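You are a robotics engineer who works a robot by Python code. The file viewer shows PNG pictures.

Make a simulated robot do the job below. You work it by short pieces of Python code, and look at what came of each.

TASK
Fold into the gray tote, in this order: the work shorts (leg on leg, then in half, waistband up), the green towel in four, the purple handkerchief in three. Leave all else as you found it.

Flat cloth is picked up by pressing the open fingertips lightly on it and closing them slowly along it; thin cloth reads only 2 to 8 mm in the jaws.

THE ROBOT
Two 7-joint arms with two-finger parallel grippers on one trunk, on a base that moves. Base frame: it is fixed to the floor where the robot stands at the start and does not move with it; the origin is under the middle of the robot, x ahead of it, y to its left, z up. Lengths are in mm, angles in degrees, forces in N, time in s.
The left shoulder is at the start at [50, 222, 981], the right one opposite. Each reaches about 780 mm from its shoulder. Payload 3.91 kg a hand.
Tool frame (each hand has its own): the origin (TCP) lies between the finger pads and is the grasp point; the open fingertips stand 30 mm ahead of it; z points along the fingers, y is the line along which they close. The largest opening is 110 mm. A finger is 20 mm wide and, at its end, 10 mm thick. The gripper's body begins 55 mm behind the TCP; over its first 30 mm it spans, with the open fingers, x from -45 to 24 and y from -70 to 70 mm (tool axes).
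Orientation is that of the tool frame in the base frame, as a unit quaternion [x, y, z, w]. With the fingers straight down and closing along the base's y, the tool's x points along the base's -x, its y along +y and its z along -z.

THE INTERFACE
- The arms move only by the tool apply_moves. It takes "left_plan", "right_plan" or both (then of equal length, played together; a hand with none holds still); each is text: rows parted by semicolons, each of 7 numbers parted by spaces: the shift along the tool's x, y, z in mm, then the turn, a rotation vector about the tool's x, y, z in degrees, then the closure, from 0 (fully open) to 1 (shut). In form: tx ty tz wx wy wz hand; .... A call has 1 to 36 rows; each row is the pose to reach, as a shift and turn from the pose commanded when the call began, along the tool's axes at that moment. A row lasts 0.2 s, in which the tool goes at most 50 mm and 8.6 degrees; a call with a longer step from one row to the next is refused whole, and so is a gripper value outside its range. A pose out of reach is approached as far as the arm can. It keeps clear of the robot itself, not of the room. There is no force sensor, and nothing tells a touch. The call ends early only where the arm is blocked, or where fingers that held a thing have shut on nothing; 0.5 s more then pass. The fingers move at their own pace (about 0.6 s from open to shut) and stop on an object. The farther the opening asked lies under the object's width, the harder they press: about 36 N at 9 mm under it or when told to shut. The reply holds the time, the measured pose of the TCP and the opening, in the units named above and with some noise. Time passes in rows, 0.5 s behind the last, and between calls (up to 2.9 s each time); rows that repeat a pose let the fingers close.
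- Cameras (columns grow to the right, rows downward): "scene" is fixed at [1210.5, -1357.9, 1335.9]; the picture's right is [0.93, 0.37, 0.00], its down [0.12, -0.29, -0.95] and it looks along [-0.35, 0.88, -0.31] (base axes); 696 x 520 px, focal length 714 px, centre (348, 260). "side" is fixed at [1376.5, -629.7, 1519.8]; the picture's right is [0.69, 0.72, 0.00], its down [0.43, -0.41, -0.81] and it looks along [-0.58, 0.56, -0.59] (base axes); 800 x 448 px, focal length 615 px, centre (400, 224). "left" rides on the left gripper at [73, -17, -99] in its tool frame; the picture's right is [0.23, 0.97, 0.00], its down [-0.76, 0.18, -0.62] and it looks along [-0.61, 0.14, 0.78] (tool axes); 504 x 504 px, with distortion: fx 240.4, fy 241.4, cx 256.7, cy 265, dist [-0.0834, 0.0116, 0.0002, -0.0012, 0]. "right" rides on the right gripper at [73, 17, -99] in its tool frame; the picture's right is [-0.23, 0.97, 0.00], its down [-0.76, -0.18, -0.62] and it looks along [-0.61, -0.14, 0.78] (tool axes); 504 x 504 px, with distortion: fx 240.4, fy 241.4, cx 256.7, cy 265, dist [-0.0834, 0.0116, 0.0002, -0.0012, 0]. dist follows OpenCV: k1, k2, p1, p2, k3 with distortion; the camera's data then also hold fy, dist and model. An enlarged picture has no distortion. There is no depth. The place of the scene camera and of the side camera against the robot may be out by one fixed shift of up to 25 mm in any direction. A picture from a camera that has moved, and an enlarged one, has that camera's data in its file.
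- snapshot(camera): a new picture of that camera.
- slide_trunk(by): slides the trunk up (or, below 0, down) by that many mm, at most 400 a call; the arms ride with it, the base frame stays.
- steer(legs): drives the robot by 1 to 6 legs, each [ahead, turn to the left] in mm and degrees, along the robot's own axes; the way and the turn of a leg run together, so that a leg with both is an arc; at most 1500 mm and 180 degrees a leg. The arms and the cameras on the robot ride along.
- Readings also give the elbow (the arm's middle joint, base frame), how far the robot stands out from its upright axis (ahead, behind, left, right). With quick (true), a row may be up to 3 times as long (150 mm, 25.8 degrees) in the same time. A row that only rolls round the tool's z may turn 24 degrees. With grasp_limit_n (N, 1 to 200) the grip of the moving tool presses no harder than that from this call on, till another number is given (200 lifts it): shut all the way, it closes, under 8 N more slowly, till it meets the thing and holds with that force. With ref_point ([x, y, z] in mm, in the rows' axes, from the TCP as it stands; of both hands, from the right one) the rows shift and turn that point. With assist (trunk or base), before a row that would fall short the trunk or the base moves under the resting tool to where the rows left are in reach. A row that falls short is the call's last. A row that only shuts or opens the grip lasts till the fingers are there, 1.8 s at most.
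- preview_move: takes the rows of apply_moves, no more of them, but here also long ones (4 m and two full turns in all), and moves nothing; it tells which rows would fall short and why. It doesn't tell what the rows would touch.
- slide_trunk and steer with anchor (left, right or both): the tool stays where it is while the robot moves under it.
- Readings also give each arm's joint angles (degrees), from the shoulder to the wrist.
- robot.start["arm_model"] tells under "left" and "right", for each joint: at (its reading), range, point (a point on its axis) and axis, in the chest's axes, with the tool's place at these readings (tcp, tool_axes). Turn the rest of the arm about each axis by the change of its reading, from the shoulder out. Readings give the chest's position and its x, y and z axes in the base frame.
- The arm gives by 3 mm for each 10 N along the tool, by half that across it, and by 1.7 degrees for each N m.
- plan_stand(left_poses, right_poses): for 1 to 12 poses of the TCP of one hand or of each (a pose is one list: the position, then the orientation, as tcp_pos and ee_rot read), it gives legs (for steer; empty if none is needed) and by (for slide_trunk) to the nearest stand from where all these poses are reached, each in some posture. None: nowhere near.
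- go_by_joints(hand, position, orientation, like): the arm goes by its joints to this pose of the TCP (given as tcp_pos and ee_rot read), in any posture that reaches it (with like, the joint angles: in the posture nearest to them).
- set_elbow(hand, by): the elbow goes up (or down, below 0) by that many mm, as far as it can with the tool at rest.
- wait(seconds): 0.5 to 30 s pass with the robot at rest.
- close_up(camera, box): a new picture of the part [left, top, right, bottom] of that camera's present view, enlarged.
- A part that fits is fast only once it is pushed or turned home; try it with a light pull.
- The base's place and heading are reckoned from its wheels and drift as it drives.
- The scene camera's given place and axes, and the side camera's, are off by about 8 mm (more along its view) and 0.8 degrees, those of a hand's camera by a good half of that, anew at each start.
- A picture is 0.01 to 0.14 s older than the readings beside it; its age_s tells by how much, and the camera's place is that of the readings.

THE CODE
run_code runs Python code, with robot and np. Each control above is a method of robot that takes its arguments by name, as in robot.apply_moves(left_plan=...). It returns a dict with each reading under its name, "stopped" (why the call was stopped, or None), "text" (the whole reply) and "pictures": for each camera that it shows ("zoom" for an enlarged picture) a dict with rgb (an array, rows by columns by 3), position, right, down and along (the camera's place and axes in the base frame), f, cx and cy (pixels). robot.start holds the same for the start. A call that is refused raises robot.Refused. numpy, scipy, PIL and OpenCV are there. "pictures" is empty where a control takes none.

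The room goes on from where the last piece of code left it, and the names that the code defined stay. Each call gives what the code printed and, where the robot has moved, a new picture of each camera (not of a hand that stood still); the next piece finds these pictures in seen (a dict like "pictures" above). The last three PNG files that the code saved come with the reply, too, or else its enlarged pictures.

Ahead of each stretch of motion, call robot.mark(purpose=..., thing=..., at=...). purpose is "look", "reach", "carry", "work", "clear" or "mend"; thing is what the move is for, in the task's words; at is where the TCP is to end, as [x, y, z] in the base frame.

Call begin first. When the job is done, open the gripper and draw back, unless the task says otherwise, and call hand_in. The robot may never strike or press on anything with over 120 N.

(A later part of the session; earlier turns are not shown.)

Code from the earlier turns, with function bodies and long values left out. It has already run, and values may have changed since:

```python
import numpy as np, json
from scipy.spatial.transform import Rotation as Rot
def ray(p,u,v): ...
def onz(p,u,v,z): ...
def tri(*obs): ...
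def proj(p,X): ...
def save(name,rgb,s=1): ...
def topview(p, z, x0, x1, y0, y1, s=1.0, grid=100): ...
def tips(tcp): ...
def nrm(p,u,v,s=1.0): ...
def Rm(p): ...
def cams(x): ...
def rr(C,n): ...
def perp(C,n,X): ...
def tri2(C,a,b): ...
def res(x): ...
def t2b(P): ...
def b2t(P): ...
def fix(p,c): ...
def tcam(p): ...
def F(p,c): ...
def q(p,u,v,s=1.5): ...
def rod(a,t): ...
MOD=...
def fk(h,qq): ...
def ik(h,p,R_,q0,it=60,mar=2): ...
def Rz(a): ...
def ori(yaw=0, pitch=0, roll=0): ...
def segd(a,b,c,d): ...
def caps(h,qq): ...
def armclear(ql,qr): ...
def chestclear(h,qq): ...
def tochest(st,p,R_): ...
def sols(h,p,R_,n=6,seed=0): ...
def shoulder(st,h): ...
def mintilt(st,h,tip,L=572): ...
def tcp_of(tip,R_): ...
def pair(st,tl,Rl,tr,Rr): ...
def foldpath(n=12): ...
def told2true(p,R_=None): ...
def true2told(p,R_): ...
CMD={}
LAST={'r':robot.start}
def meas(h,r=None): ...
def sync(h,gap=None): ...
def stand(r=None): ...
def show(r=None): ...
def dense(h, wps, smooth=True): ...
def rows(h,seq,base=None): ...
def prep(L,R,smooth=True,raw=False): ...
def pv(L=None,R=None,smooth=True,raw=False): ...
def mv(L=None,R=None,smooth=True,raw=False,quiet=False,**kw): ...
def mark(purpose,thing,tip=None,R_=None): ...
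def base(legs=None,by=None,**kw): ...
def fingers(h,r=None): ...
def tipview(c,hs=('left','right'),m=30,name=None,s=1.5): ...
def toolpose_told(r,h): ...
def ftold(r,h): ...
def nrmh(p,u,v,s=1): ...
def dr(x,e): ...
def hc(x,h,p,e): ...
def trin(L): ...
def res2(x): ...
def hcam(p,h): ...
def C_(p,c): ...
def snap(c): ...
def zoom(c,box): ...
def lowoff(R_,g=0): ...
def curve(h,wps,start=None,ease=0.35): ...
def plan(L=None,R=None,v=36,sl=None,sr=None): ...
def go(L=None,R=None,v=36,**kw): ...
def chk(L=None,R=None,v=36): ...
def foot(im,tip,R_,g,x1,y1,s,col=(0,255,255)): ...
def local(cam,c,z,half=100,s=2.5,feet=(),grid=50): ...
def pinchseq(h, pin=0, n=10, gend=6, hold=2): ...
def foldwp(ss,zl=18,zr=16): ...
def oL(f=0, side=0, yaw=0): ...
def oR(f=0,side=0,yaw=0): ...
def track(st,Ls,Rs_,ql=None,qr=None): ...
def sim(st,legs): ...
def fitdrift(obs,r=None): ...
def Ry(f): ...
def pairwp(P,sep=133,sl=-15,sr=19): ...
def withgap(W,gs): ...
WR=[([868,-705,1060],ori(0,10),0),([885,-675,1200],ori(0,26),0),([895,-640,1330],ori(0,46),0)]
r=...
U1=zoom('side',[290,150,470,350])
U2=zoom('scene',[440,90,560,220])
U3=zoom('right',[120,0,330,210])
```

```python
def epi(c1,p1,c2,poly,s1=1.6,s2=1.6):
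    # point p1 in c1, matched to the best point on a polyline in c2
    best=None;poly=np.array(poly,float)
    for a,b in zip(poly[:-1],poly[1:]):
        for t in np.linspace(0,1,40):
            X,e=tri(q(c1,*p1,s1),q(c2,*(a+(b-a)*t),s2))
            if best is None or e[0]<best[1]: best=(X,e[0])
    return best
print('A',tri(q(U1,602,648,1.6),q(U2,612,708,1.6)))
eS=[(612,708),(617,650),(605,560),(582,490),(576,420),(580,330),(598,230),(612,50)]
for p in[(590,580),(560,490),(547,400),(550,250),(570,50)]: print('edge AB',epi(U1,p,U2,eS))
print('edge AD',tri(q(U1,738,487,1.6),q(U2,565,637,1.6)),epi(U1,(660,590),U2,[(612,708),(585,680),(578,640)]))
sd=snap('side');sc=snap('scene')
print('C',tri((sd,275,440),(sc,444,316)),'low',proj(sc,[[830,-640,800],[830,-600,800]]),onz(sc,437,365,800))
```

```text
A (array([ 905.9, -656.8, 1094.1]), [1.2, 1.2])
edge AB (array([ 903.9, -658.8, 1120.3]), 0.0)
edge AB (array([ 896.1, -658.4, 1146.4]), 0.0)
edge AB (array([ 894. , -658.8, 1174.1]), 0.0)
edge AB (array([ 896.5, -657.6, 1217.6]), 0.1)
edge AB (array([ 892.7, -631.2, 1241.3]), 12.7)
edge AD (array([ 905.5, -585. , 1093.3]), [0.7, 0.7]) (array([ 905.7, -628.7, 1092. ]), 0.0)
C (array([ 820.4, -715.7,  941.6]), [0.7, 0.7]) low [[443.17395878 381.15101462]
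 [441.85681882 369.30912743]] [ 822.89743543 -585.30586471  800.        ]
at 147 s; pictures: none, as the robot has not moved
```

```python
def frame(z,y):
    z=np.array(z,float);z/=np.linalg.norm(z);y=np.array(y,float);y-=z*(y@z);y/=np.linalg.norm(y);return np.stack([np.cross(y,z),y,z],1)
def margin(h,qq): 
    m=MOD[h]['rng'];return min((qq-m[:,0]).min(),(m[:,1]-qq).min())
def sols2(h,p,R_):
    seeds=[LAST['r'][h+'_joint angles'],[100,30,-90,80,0,80,-60],[100,30,-90,80,-40,90,-150],[130,20,-80,70,-40,60,-120],[90,30,-90,80,0,80,60]]
    out=[]
    for s in seeds:
        qq,e=ik(h,p,R_,s,it=80)
        if e<1: out.append(qq)
    return out
st=stand();out=[]
for psi in(90,120,150):
  for g in([800,-420,1360],[850,-420,1360],[800,-520,1360],[850,-520,1360],[800,-330,1360]):
    for pr in(46,60):
      Rr=ori(psi,pr);b=sols2('right',*tochest(st,tcp_of(g,Rr),Rr))
      if not b: continue
      for pl in(10,35):
        for flip in(1,-1):
          M=Rz(psi);tip=np.array(g)+M@[12,5,-211];d=M@[0,np.cos(np.radians(pl)),-np.sin(np.radians(pl))];Rl=frame(d,flip*M@[1,0,0])
          a=sols2('left',*tochest(st,tcp_of(tip,Rl),Rl))
          if a:
              best=max((min(margin('left',x),margin('right',y)),armclear(x,y),x.round().astype(int).tolist(),y.round().astype(int).tolist()) for x in a for y in b)
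              out.append((psi,g,pr,pl,flip,round(best[0]),round(best[1]),best[2],best[3]))
for o in sorted(out,key=lambda o:-o[5])[:30]: print(o)
print(len(out))
```

```text
(120, [800, -420, 1360], 60, 10, 1, 31, 113, [93, 30, -86, 97, -7, 84, -83], [139, 37, -94, 86, 1, 83, 127])
(120, [800, -420, 1360], 60, 10, -1, 31, 161, [103, 30, -98, 97, 1, 84, 88], [139, 37, -94, 86, 1, 83, 127])
(120, [800, -420, 1360], 60, 35, 1, 31, 50, [115, 28, -96, 98, -13, 84, -82], [139, 37, -94, 86, 1, 83, 127])
(120, [800, -420, 1360], 60, 35, -1, 31, 106, [118, 27, -100, 98, -10, 83, 95], [139, 37, -94, 86, 1, 83, 127])
(120, [850, -420, 1360], 60, 35, -1, 25, 106, [127, 19, -118, 85, 1, 90, 80], [136, 31, -96, 74, -1, 89, 123])
(120, [850, -420, 1360], 60, 35, 1, 23, 51, [113, 23, -98, 85, -14, 92, -86], [136, 31, -96, 74, -1, 89, 123])
(120, [800, -330, 1360], 46, 35, 1, 23, 51, [117, 43, -98, 104, -14, 92, -85], [146, 16, -98, 70, -2, 87, 129])
(120, [800, -330, 1360], 46, 35, -1, 23, 107, [136, 37, -124, 104, -2, 90, 78], [146, 16, -98, 70, -2, 87, 129])
(120, [800, -330, 1360], 60, 35, 1, 23, 50, [117, 43, -98, 104, -14, 92, -85], [140, 23, -95, 80, 3, 75, 126])
(120, [800, -330, 1360], 60, 35, -1, 23, 106, [136, 37, -124, 104, -2, 90, 78], [140, 23, -95, 80, 3, 75, 126])
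(120, [800, -420, 1360], 46, 10, 1, 22, 113, [93, 30, -86, 97, -7, 84, -83], [145, 30, -97, 77, -5, 93, 129])
(120, [800, -420, 1360], 46, 10, -1, 22, 161, [103, 30, -98, 97, 1, 84, 88], [145, 30, -97, 77, -5, 93, 129])
(120, [800, -420, 1360], 46, 35, 1, 22, 51, [108, 28, -88, 98, -19, 85, -76], [145, 30, -97, 77, -5, 93, 129])
(120, [800, -420, 1360], 46, 35, -1, 22, 107, [132, 23, -118, 98, 3, 82, 81], [145, 30, -97, 77, -5, 93, 129])
(120, [850, -420, 1360], 60, 10, 1, 22, 113, [101, 25, -97, 83, 0, 93, -92], [136, 31, -96, 74, -1, 89, 123])
(120, [850, -420, 1360], 60, 10, -1, 22, 161, [102, 25, -98, 83, 1, 93, 88], [136, 31, -96, 74, -1, 89, 123])
(120, [800, -330, 1360], 46, 10, 1, 22, 113, [104, 44, -99, 102, 0, 93, -92], [146, 16, -98, 70, -2, 87, 129])
(120, [800, -330, 1360], 46, 10, -1, 22, 161, [103, 44, -99, 102, -1, 93, 88], [146, 16, -98, 70, -2, 87, 129])
(120, [800, -330, 1360], 60, 10, 1, 22, 113, [104, 44, -99, 102, 0, 93, -92], [140, 23, -95, 80, 3, 75, 126])
(120, [800, -330, 1360], 60, 10, -1, 22, 161, [103, 44, -99, 102, -1, 93, 88], [140, 23, -95, 80, 3, 75, 126])
(120, [800, -520, 1360], 60, 10, 1, 19, 113, [100, 12, -94, 85, 0, 78, -89], [138, 49, -92, 85, -1, 96, 128])
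(120, [800, -520, 1360], 60, 10, -1, 19, 161, [123, 4, -125, 85, 31, 84, 67], [138, 49, -92, 85, -1, 96, 128])
(120, [800, -520, 1360], 60, 35, 1, 19, 50, [109, 10, -89, 85, -19, 80, -75], [138, 49, -92, 85, -1, 96, 128])
(120, [800, -520, 1360], 60, 35, -1, 19, 106, [118, 9, -99, 85, -8, 78, 96], [138, 49, -92, 85, -1, 96, 128])
(120, [850, -420, 1360], 46, 10, 1, 16, 113, [93, 25, -86, 83, -8, 93, -85], [141, 24, -98, 66, -7, 99, 124])
(120, [850, -420, 1360], 46, 10, -1, 16, 161, [102, 25, -98, 83, 1, 93, 88], [141, 24, -98, 66, -7, 99, 124])
(120, [850, -420, 1360], 46, 35, 1, 16, 51, [113, 23, -98, 85, -14, 92, -86], [141, 24, -98, 66, -7, 99, 124])
(120, [850, -420, 1360], 46, 35, -1, 16, 107, [127, 19, -118, 85, 1, 90, 80], [141, 24, -98, 66, -7, 99, 124])
(120, [850, -520, 1360], 60, 10, 1, 14, 113, [99, 8, -94, 70, -1, 88, -90], [135, 43, -94, 73, -3, 101, 123])
(120, [850, -520, 1360], 60, 10, -1, 14, 161, [118, 1, -126, 70, 29, 93, 70], [135, 43, -94, 73, -3, 101, 123])
60
at 147 s; pictures: none, as the robot has not moved
```

```python
def tilt(az,t): return Rz(az)@Ry(t)@Rz(-az)
def oT(psi,az,t): return tilt(az,t)@ori(psi,0)
WR=[([860,-560,1362],oT(-15,15,46),0),([845,-440,1365],oT(-65,30,46),0),([865,-340,1360],oT(-120,40,46),0),([900,-290,1345],oT(-168,42,44),0)]
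WL=[([915,-190,1040],oL(0,-20,-15),50),([880,-110,1100],oL(0,-55,5),40),([868,-120,1135],oL(0,-72,12),34)]
r=chk(WL,WR,v=36)
if 'short' not in r['text']:
    mark('carry','green towel',WR[-1][0],WR[-1][1])
    r=go(WL,WR,v=36)
```

```text
left max step [14.7  3.6] rows 30
right max step [20.5  7.4] rows 30
right hand would fall short: row 10, 11, 12, 13, 14, 15, 16, 17, 18, 19, 20, 21, 22, 23, 24, 25, 26, 27, 28, 29, 30 (row 10: the arm would meet the robot's body; short by 4.0 mm and 2.0 degrees; another posture of the arm reaches the last pose; with assist the robot looks for a place from which the rows are in reach)
at 147 s; pictures: scene, side
```

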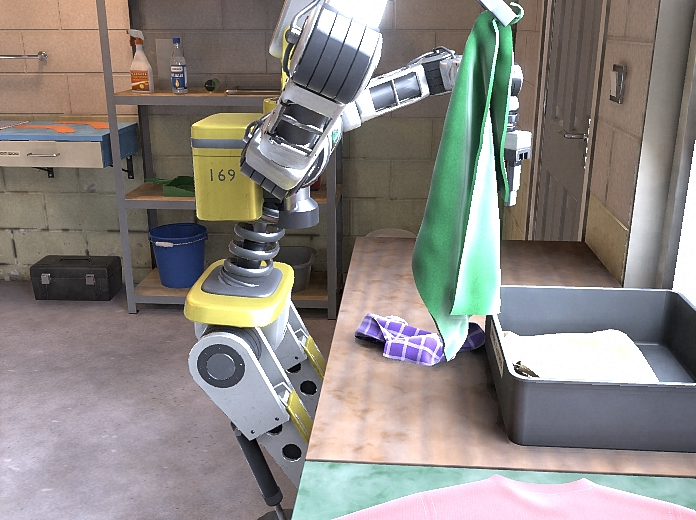

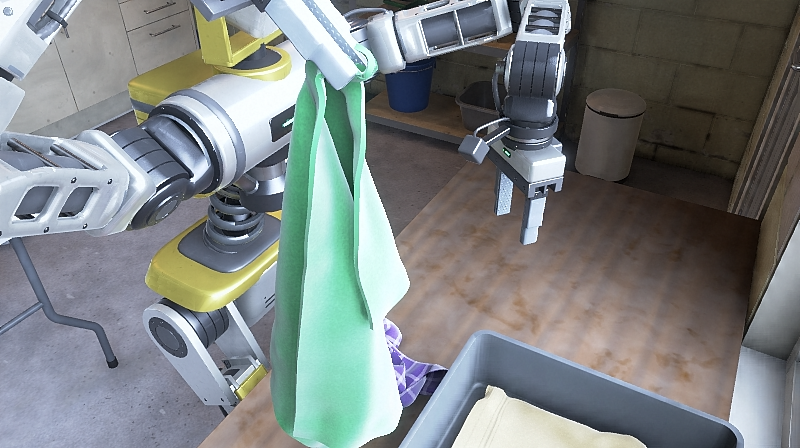

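```python
WR=[([880,-560,1362],oT(-12,40,45),0),([872,-440,1365],oT(-60,62,44),0),([890,-340,1360],oT(-118,64,44),0),([915,-280,1345],oT(-168,60,42),0)]
WL=[([925,-190,1040],oL(0,-20,-15),50),([895,-100,1100],oL(0,-55,5),40),([882,-110,1135],oL(0,-72,12),34)]
r=chk(WL,WR,v=36)
if 'short' not in r['text']:
    mark('carry','green towel',WR[-1][0],WR[-1][1])
    r=go(WL,WR,v=36)
```

```text
left max step [13.3  3.3] rows 33
right max step [14.5  7.3] rows 33
right hand would fall short: row 33 (row 33: joint 7 at its end (1 is at the shoulder); short by 2.0 mm and 100.0 degrees; another posture of the arm reaches the last pose; with assist the robot looks for a place from which the rows are in reach)
at 147 s; pictures: scene, side
```

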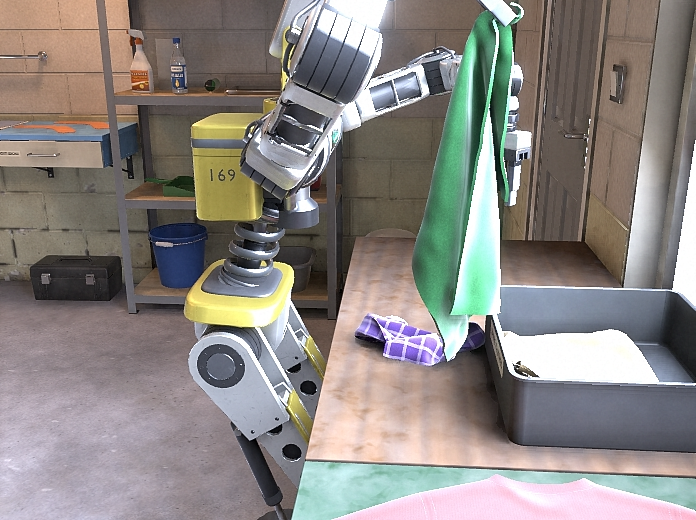

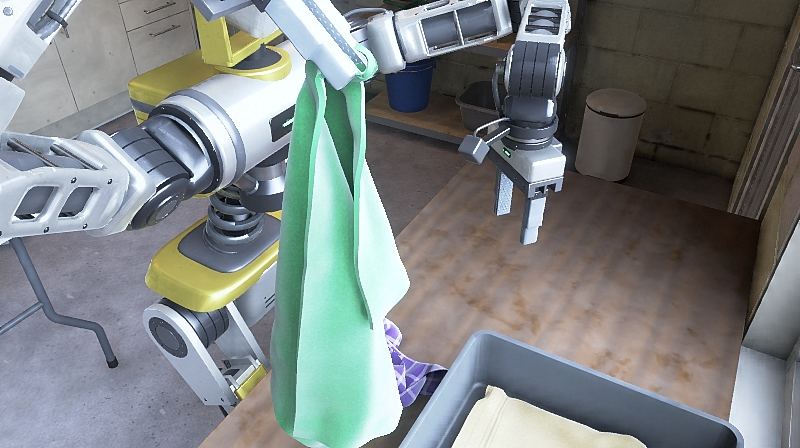

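```python
def rows(h,seq,base=None):
    P0,R0_,_=base or CMD[h];T0=P0-30*R0_[:,2];out=[];pv_=(T0,R0_);mx=[0,0];wp=np.zeros(3)
    for p,R_,g in seq:
        Tt=p-30*R_[:,2];d=R0_.T@(Tt-T0);w=np.degrees(Rot.from_matrix(R0_.T@R_).as_rotvec());n=np.linalg.norm(w)
        if n>1e-6:
            w2=w*(n-360)/n
            if np.linalg.norm(w2-wp)<np.linalg.norm(w-wp): w=w2
        mx=[max(mx[0],np.linalg.norm(Tt-pv_[0])),max(mx[1],np.linalg.norm(w-wp))];pv_=(Tt,R_);wp=w
        out.append(' '.join('%.2f'%x for x in(*d,*w))+' %.4f'%min(1,max(0,1-g/110)))
    return '; '.join(out),mx
r=chk(WL,WR,v=34)
if 'short' not in r['text']:
    mark('carry','green towel',WR[-1][0],WR[-1][1])
    r=go(WL,WR,v=34)
```

```text
left max step [12.5  3.1] rows 35
right max step [13.7  7.1] rows 35
every row is in reach
t 154.3 stopped None stand (np.float64(530.3), np.float64(-401.5), np.float64(-0.0), 160.0)
  left tip [ 881.2 -110.9 1137. ] dev [-0.8 -0.9  2. ] ang 0.2 gap 33.6 q [101, 98, -87, 107, -20, 75, -70] elbow [ 558.  118. 1138.]
  right tip [ 914.3 -279.9 1345.6] dev [-0.7  0.1  0.6] ang 0.3 gap 8.2 q [152, 8, -102, 71, -35, 66, 54] elbow [ 721. -647. 1402.]
at 154 s; pictures: scene, right, left, side
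```

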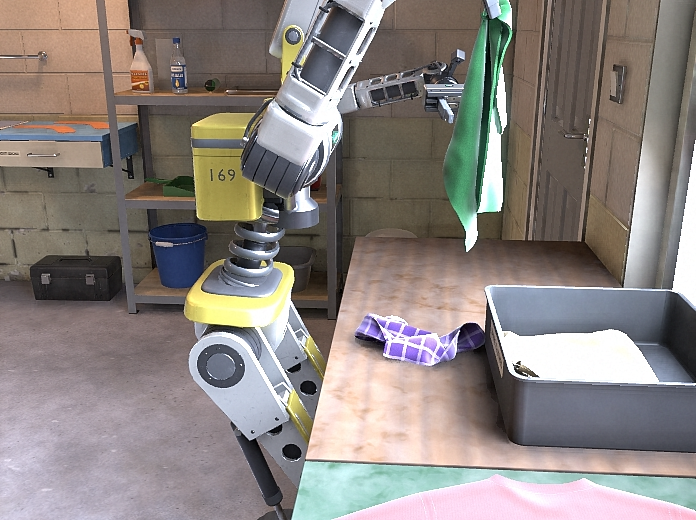

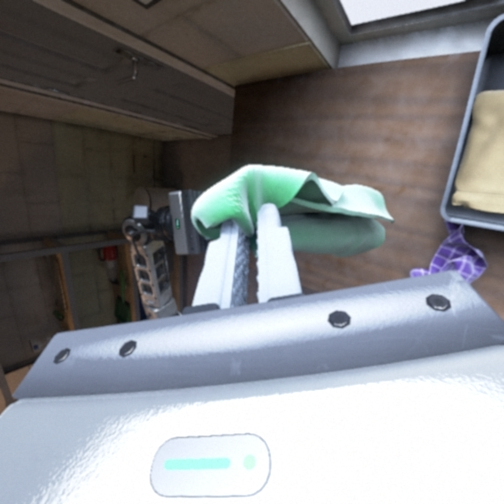

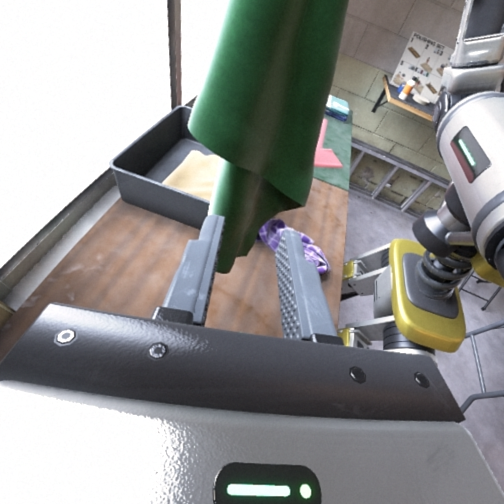

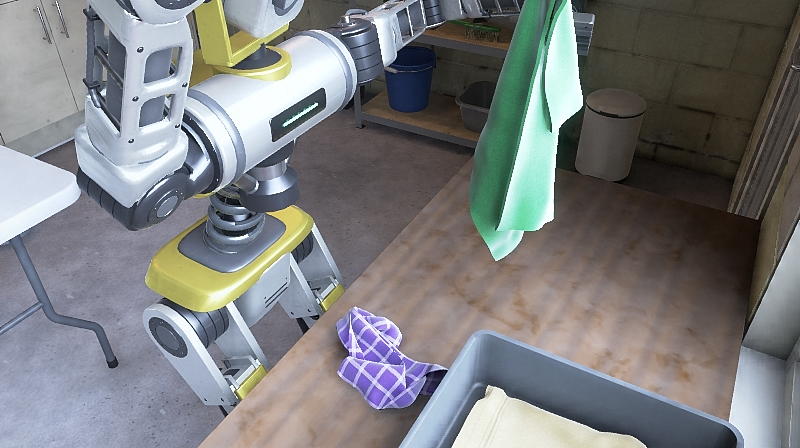

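```python
show()
U1=zoom('side',[440,0,640,270]);save('u1.png',U1['rgb'],1.6)
U2=zoom('scene',[420,0,560,170]);save('u2.png',U2['rgb'],1.6)
U3=zoom('right',[170,110,400,300]);U4=zoom('left',[130,0,400,280]);save('u3.png',np.hstack([U3['rgb'],U4['rgb']]),1.3)
```

```text
t 154.3 stopped None stand (np.float64(530.3), np.float64(-401.5), np.float64(-0.0), 160.0)
  left tip [ 881.2 -110.9 1137. ] dev [-0.8 -0.9  2. ] ang 0.2 gap 33.6 q [101, 98, -87, 107, -20, 75, -70] elbow [ 558.  118. 1138.]
  right tip [ 914.3 -279.9 1345.6] dev [-0.7  0.1  0.6] ang 0.3 gap 8.2 q [152, 8, -102, 71, -35, 66, 54] elbow [ 721. -647. 1402.]
at 157 s; pictures: u1.png, u2.png, u3.png
```

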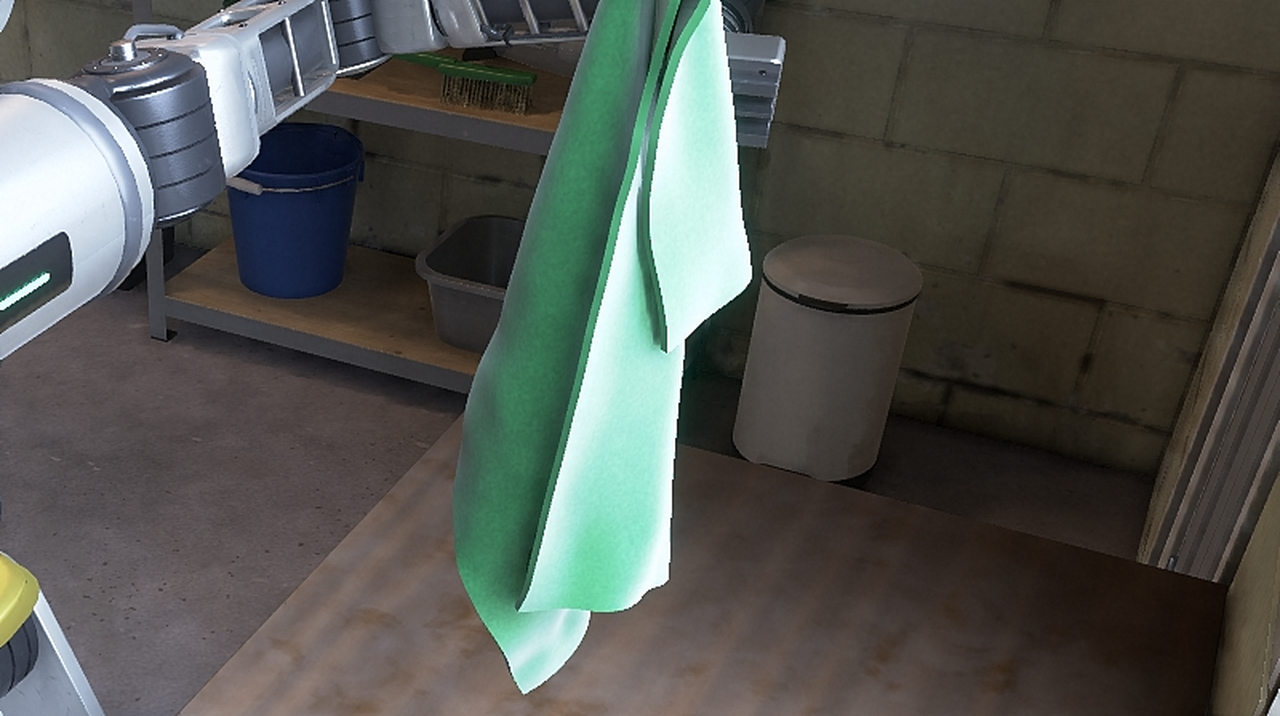

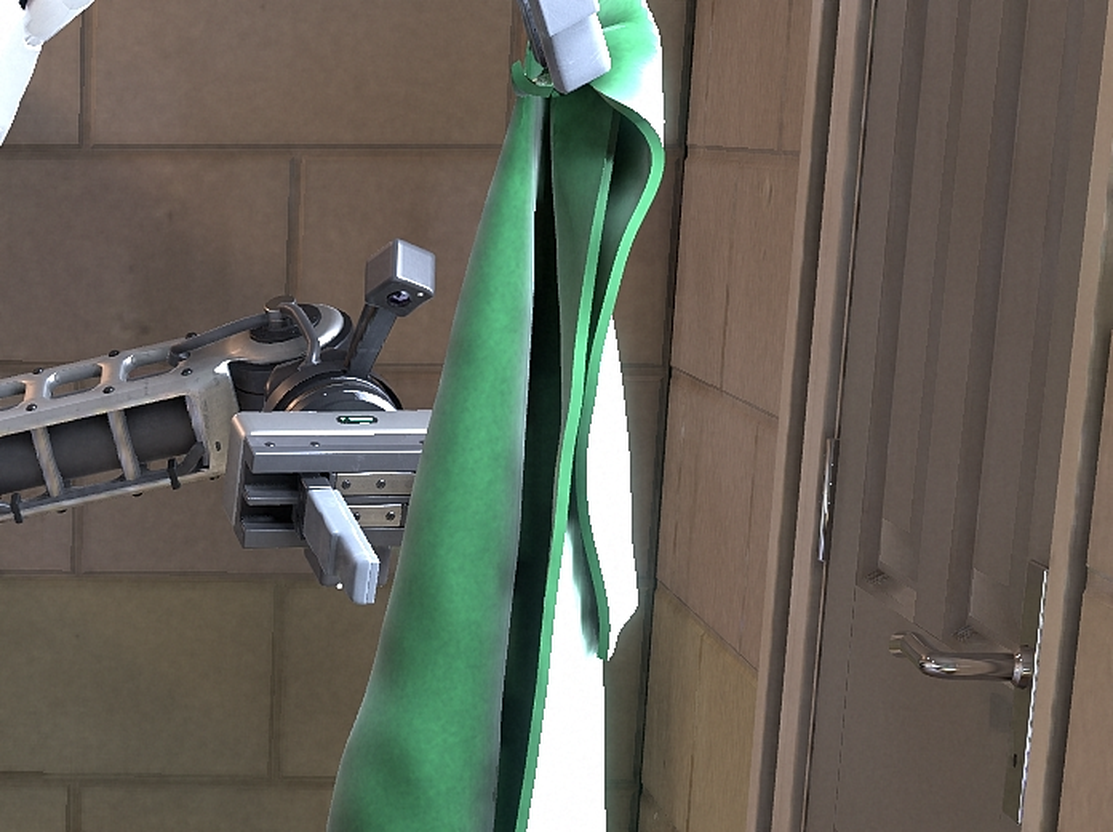

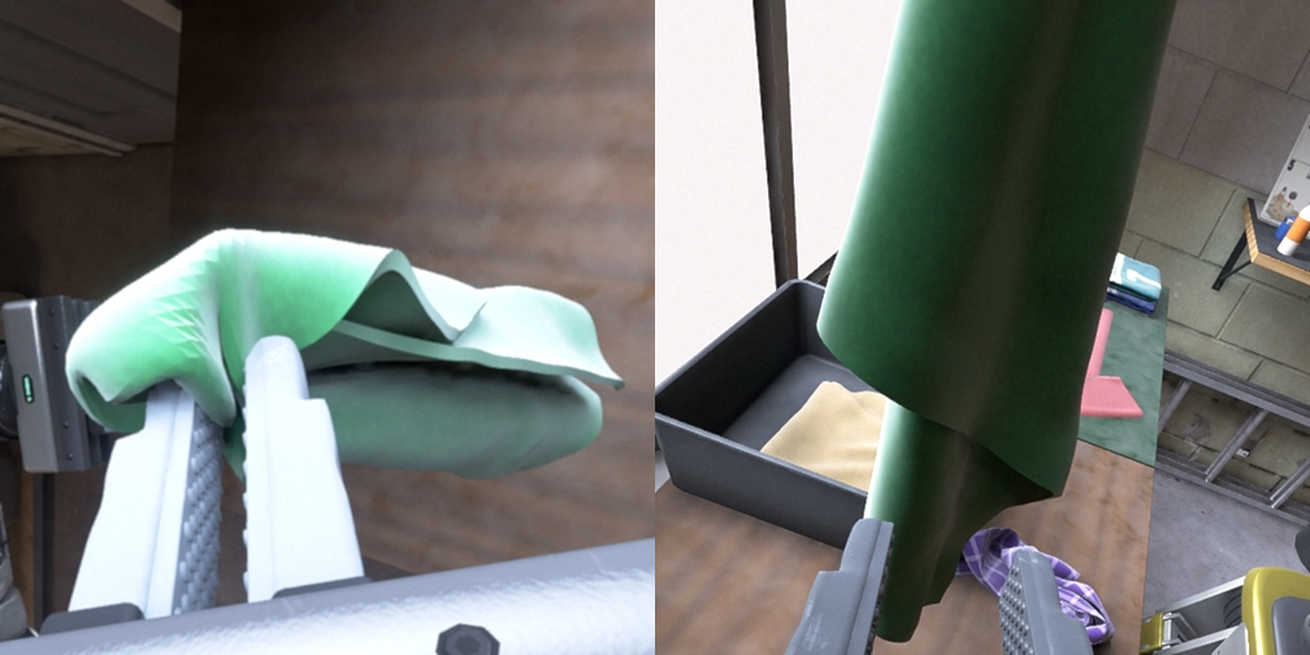

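```python
print('A',tri(q(U1,667,351,1.6),q(U2,603,658,1.6)),'AD',tri(q(U1,750,280,1.6),q(U2,637,610,1.6)))
mark('carry','green towel',[930,-290,1330],oT(-220,50,8))
r=base(by=95)
WR=[([925,-288,1360],oT(-190,55,22),0),([930,-290,1325],oT(-222,50,8),0)]
WL=[([880,-100,1125],oL(0,-72,15),34)]
r=chk(WL,WR,v=26)
if 'short' not in r['text']:
    r=go(WL,WR,v=26)
```

```text
A (array([ 940.9, -265.9, 1127.8]), [0.2, 0.2]) AD (array([ 961. , -195.3, 1138.9]), [2.8, 2.8])
t 159.4 stopped the arm was blocked (the scanner: something stands in the trunk's way); the commanded pose is now the measured one stand (np.float64(530.3), np.float64(-401.5), np.float64(-0.0), 204.2)
  left tip [ 881.3 -110.3 1180.2] dev [0. 0. 0.] ang 0.0 gap 33.6 q [105, 98, -91, 107, -21, 75, -70] elbow [ 558.  118. 1179.]
  right tip [ 914.1 -280.3 1389.6] dev [0. 0. 0.] ang 0.0 gap 8.2 q [153, 8, -103, 71, -34, 66, 54] elbow [ 719. -648. 1447.]
left max step [4.5 0.2] rows 15
right max step [5.  5.1] rows 15
every row is in reach
t 162.9 stopped None stand (np.float64(530.3), np.float64(-401.5), np.float64(-0.0), 204.2)
  left tip [ 880.  -100.1 1126. ] dev [-0.  -0.1  1. ] ang 0.3 gap 33.6 q [100, 102, -97, 108, -21, 71, -80] elbow [ 538.  115. 1175.]
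  right tip [ 929.9 -289.9 1325.7] dev [-0.1  0.1  0.7] ang 0.2 gap 8.2 q [144, -21, -116, 27, -26, 108, 93] elbow [ 745. -502. 1400.]
at 163 s; pictures: scene, right, left, side
```

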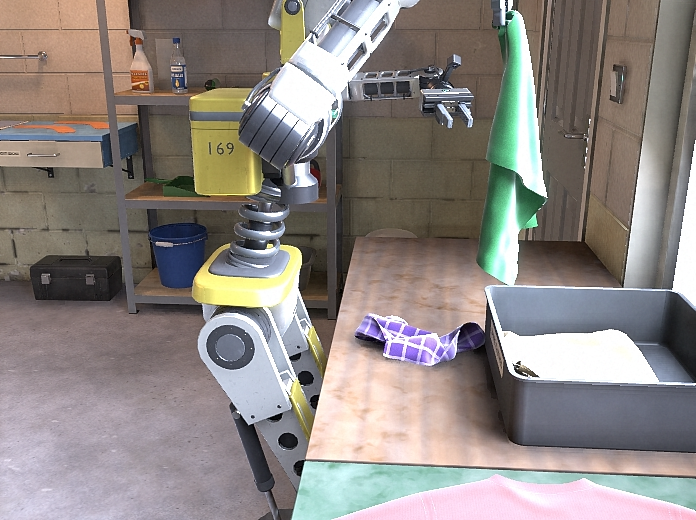

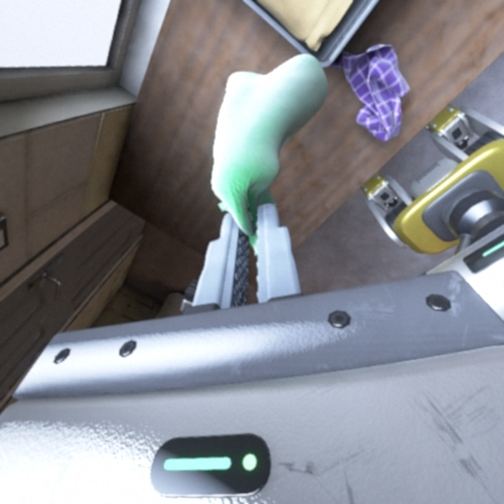

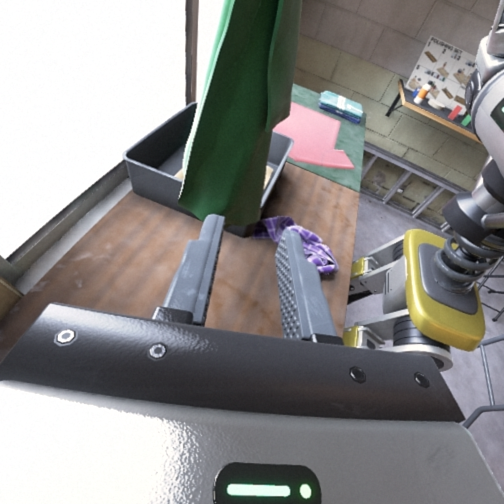

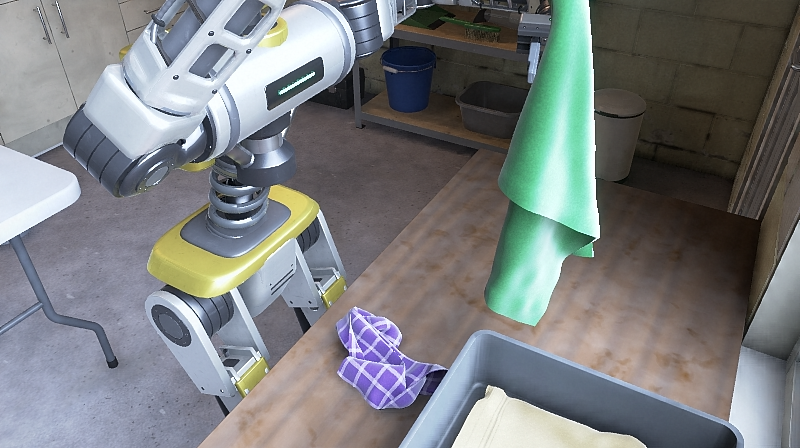

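```python
U1=zoom('side',[450,40,650,270]);save('u1.png',U1['rgb'],1.5)
U2=zoom('scene',[440,60,580,220]);save('u2.png',U2['rgb'],1.5)
U3=zoom('left',[140,0,370,230]);save('u3.png',U3['rgb'],2)
```

```text
at 168 s; pictures: u1.png, u2.png, u3.png
```

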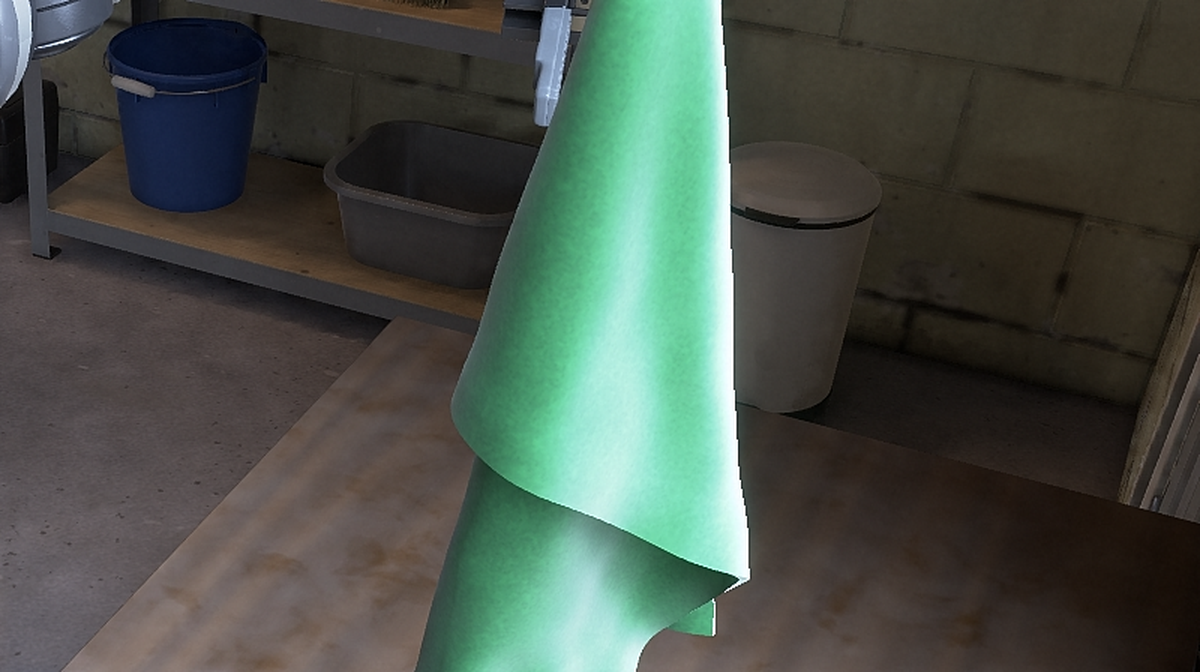

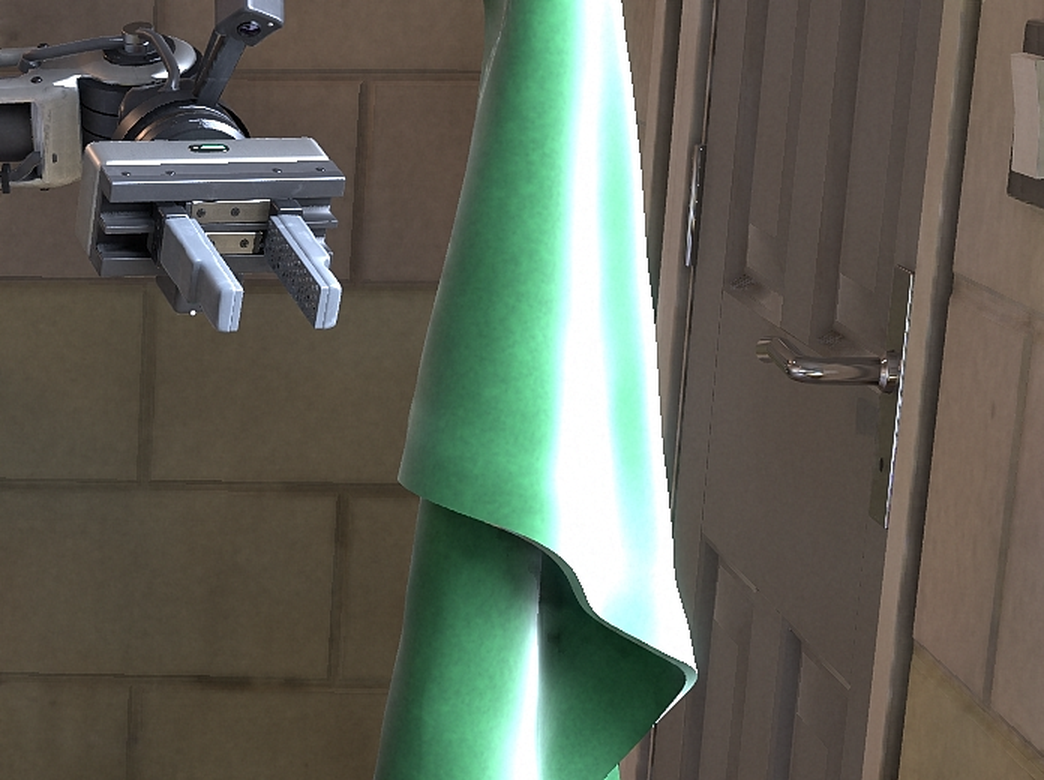

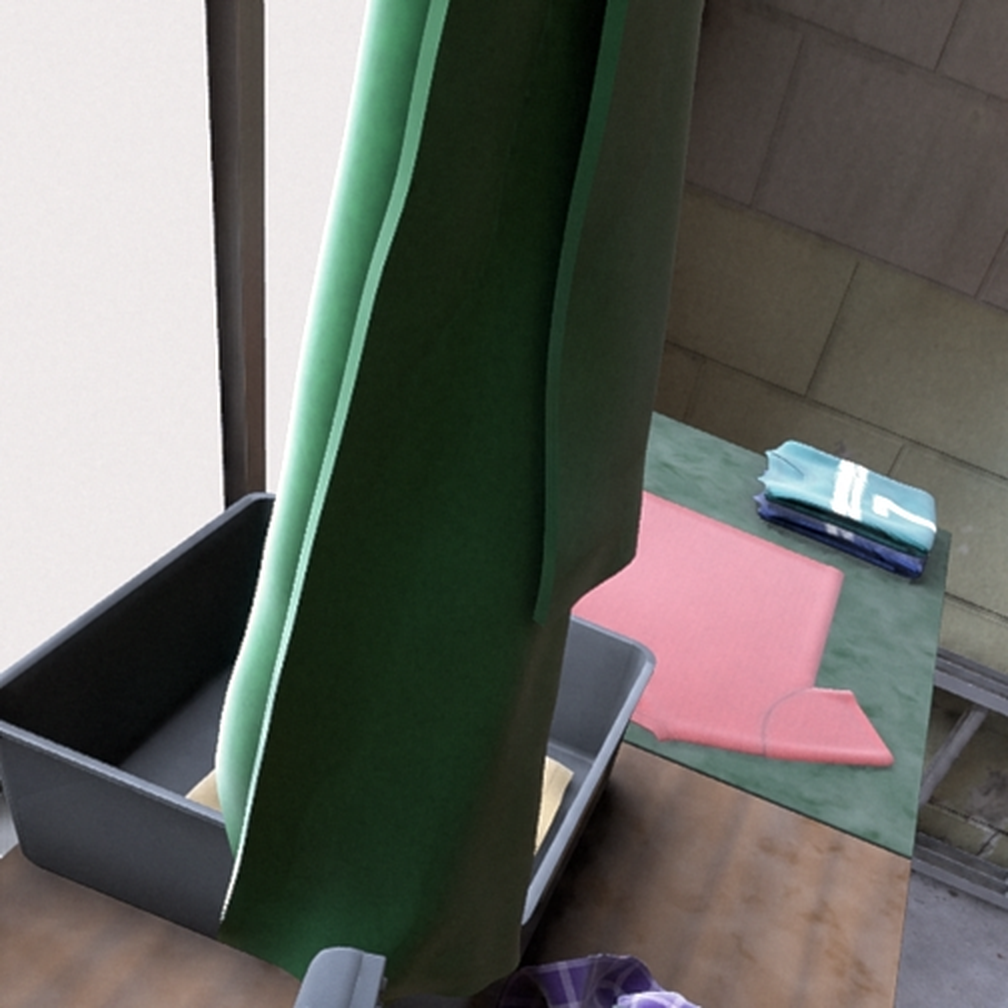

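```python
for z in(1075,1085,1095,1105): print(z,onz(*q(U3,540,623,2),z).round(),onz(*q(U3,636,558,2),z).round())
print('turn',tri(q(U3,636,558,2),q(U2,398,481)))
print('C',tri(q(U3,222,922,2),q(U1,716,634)))
HL=snap('left');print(proj(HL,[onz(*q(U3,540,623,2),1090)]),HL['position'])
U3b=zoom('left',[140,0,370,230]);save('u3.png',np.hstack([U3['rgb'],U3b['rgb']]))
```

```text
1075 [ 931. -323. 1075.] [ 915. -395. 1075.]
1085 [ 927. -303. 1085.] [ 912. -371. 1085.]
1095 [ 923. -283. 1095.] [ 909. -347. 1095.]
1105 [ 920. -264. 1105.] [ 906. -323. 1105.]
turn (array([ 907.8, -344.4, 1095.6]), [1.0, 1.0])
C (array([1021.7, -256.5,  943.9]), [1.9, 1.9])
[[264.58091396 132.2846996 ]] [ 869.61162202   -5.78619099 1236.51622222]
at 168 s; pictures: u3.png
```

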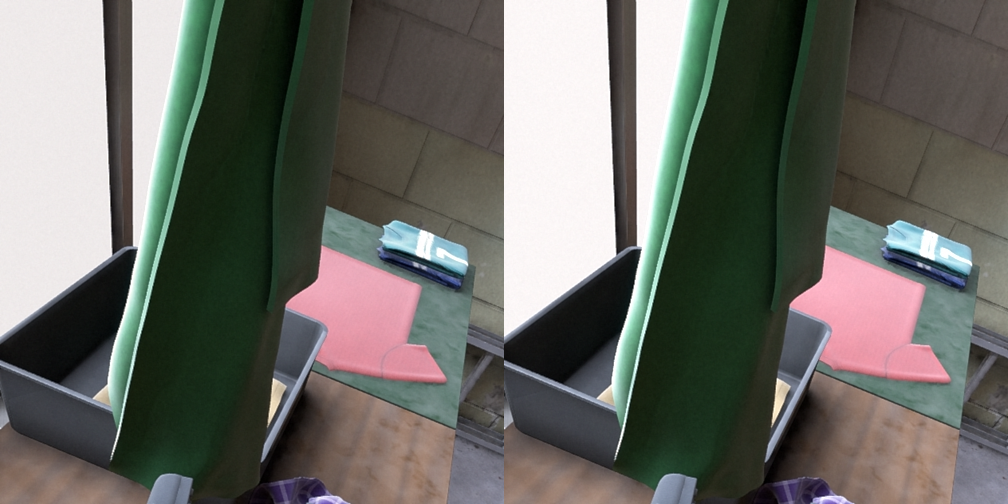

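```python
RA=oL(0,-80,-6)
WL=[([915,-190,1122],oL(0,-77,0),38),([925,-248,1121],RA,38)]
r=chk(WL,None,v=24)
if 'short' not in r['text']:
    mark('reach','green towel',[919,-312,1116],RA)
    r=go(WL,None,v=24)
    U4=zoom('left',[140,60,370,290]);save('u4.png',U4['rgb'],2)
    U2=zoom('scene',[440,60,580,220]);save('u2.png',U2['rgb'],1.5)
```

```text
left max step [26.9  4.4] rows 7
every row is in reach
t 170.0 stopped None stand (np.float64(530.3), np.float64(-401.5), np.float64(-0.0), 204.5)
  left tip [ 925.7 -248.2 1121.9] dev [ 0.7 -0.2  0.9] ang 0.4 gap 36.7 q [95, 72, -101, 103, -8, 64, -92] elbow [ 691.   96. 1192.]
  right tip [ 929.6 -289.7 1325.4] dev [-0.4  0.3  0.4] ang 0.2 gap 8.2 q [144, -20, -116, 28, -26, 108, 93] elbow [ 745. -504. 1402.]
at 170 s; pictures: scene, left, side, u4.png, u2.png
```

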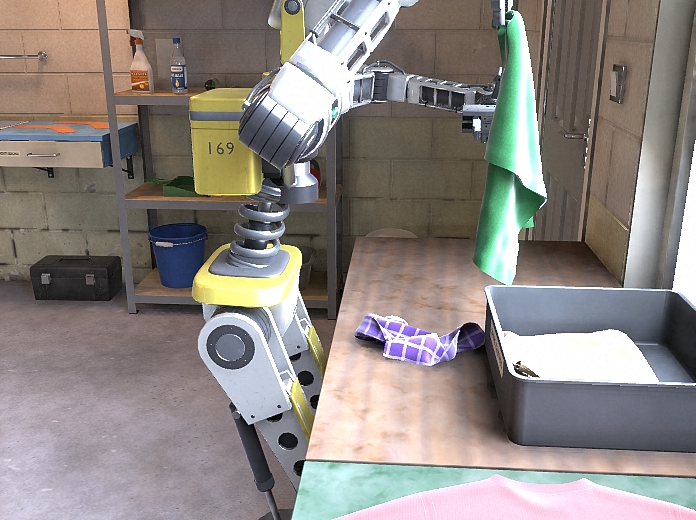

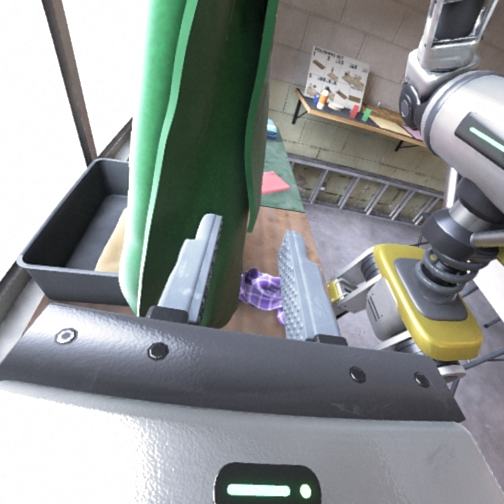

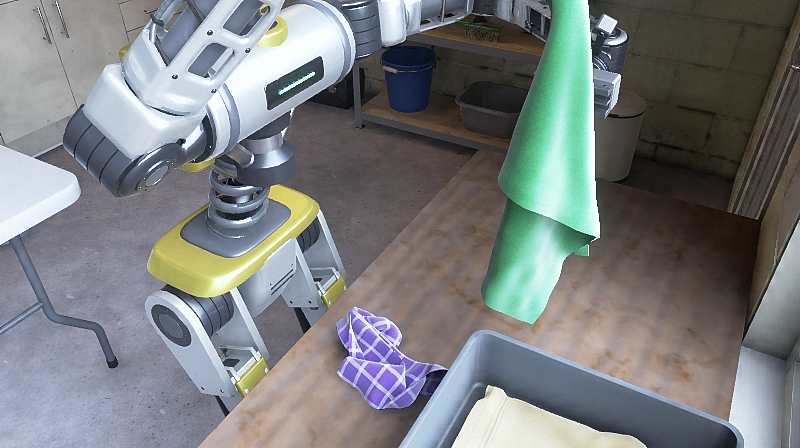

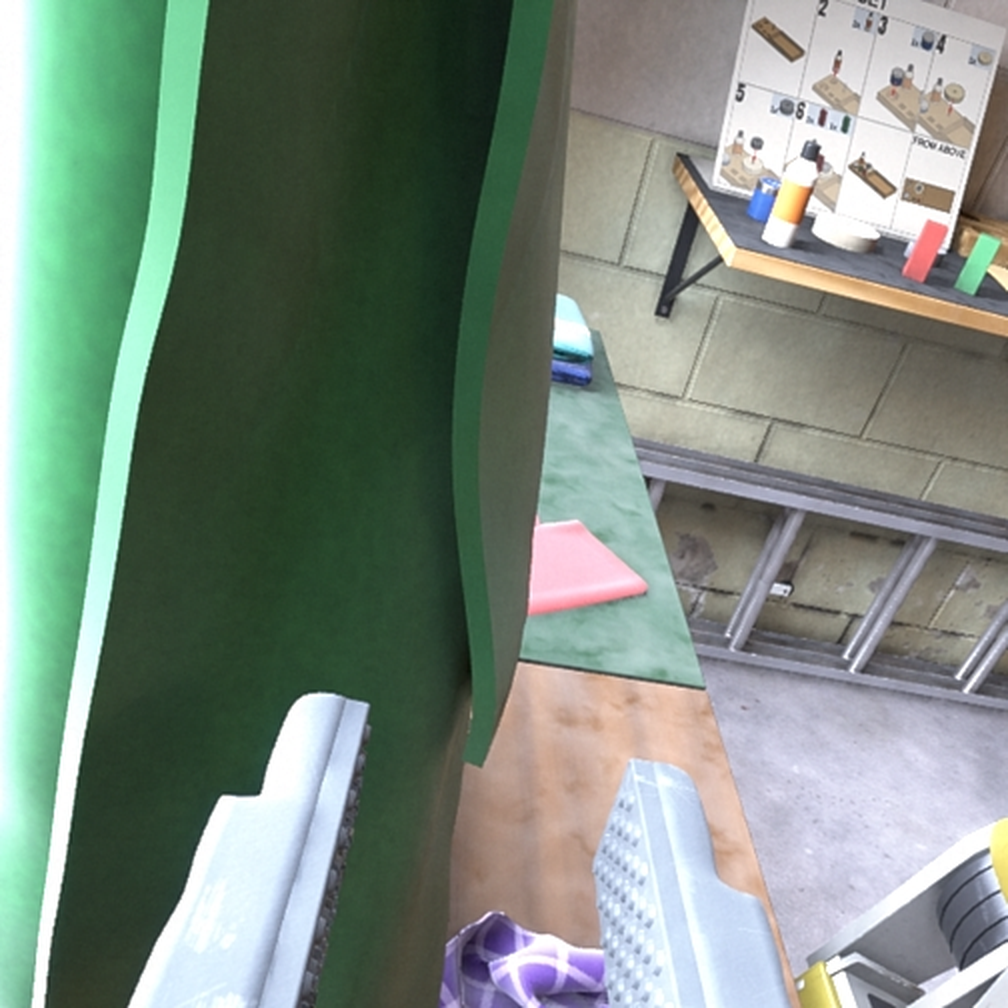

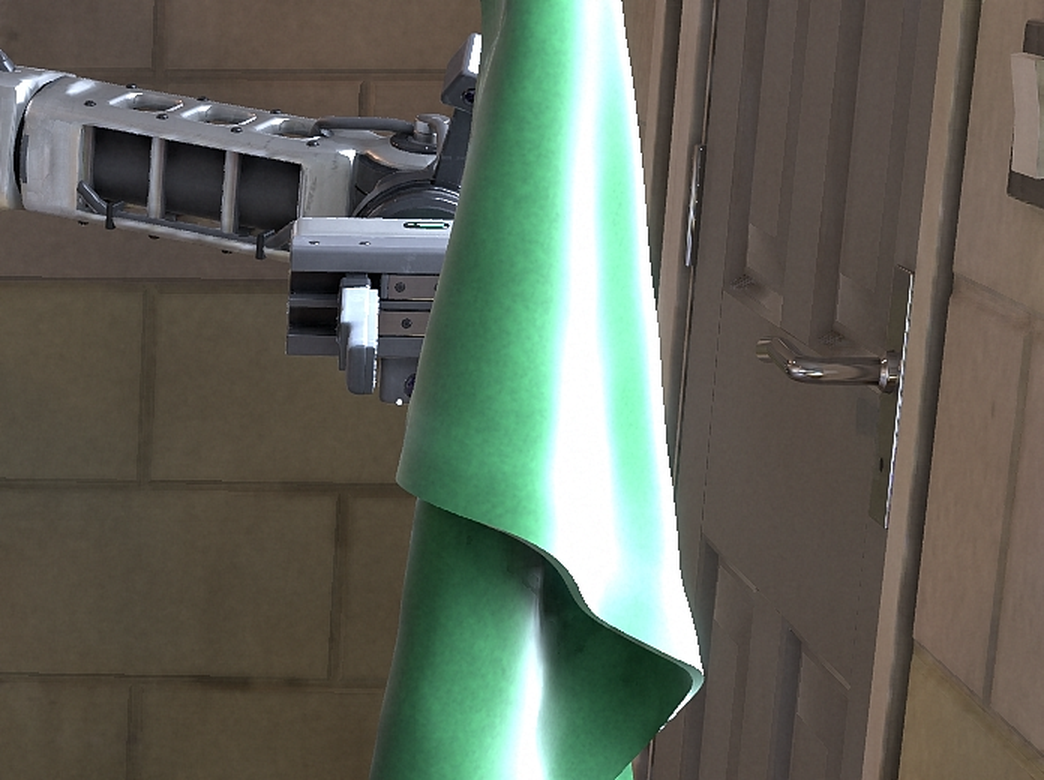

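```python
A_,e=tri(q(U3,540,623,2),q(U4,474,765,2));print(A_,e)
if abs(A_[0]-923)<12 and abs(A_[1]+283)<25:
    gA=A_+[-2,-28,19]
    L1,_=plan([(gA,RA,34)],None,v=16)
    L2=[[gA,RA,g] for g in(22,10,0)]
    r=mv(L1+L2,None,raw=True)
    U4=zoom('left',[140,60,370,290]);save('u4.png',U4['rgb'],2)
```

```text
[ 922.7 -281.2 1096.6] [0.5, 0.5]
t 177.3 stopped None stand (np.float64(530.3), np.float64(-401.5), np.float64(-0.0), 204.5)
  left tip [ 921.6 -308.9 1116.7] dev [0.9 0.3 1.1] ang 0.3 gap 3.4 q [93, 66, -100, 108, -8, 53, -91] elbow [ 719.   84. 1190.]
  right tip [ 929.6 -289.8 1325.5] dev [-0.4  0.2  0.5] ang 0.2 gap 8.2 q [144, -20, -116, 28, -26, 108, 93] elbow [ 745. -504. 1402.]
at 178 s; pictures: scene, left, side, u4.png
```

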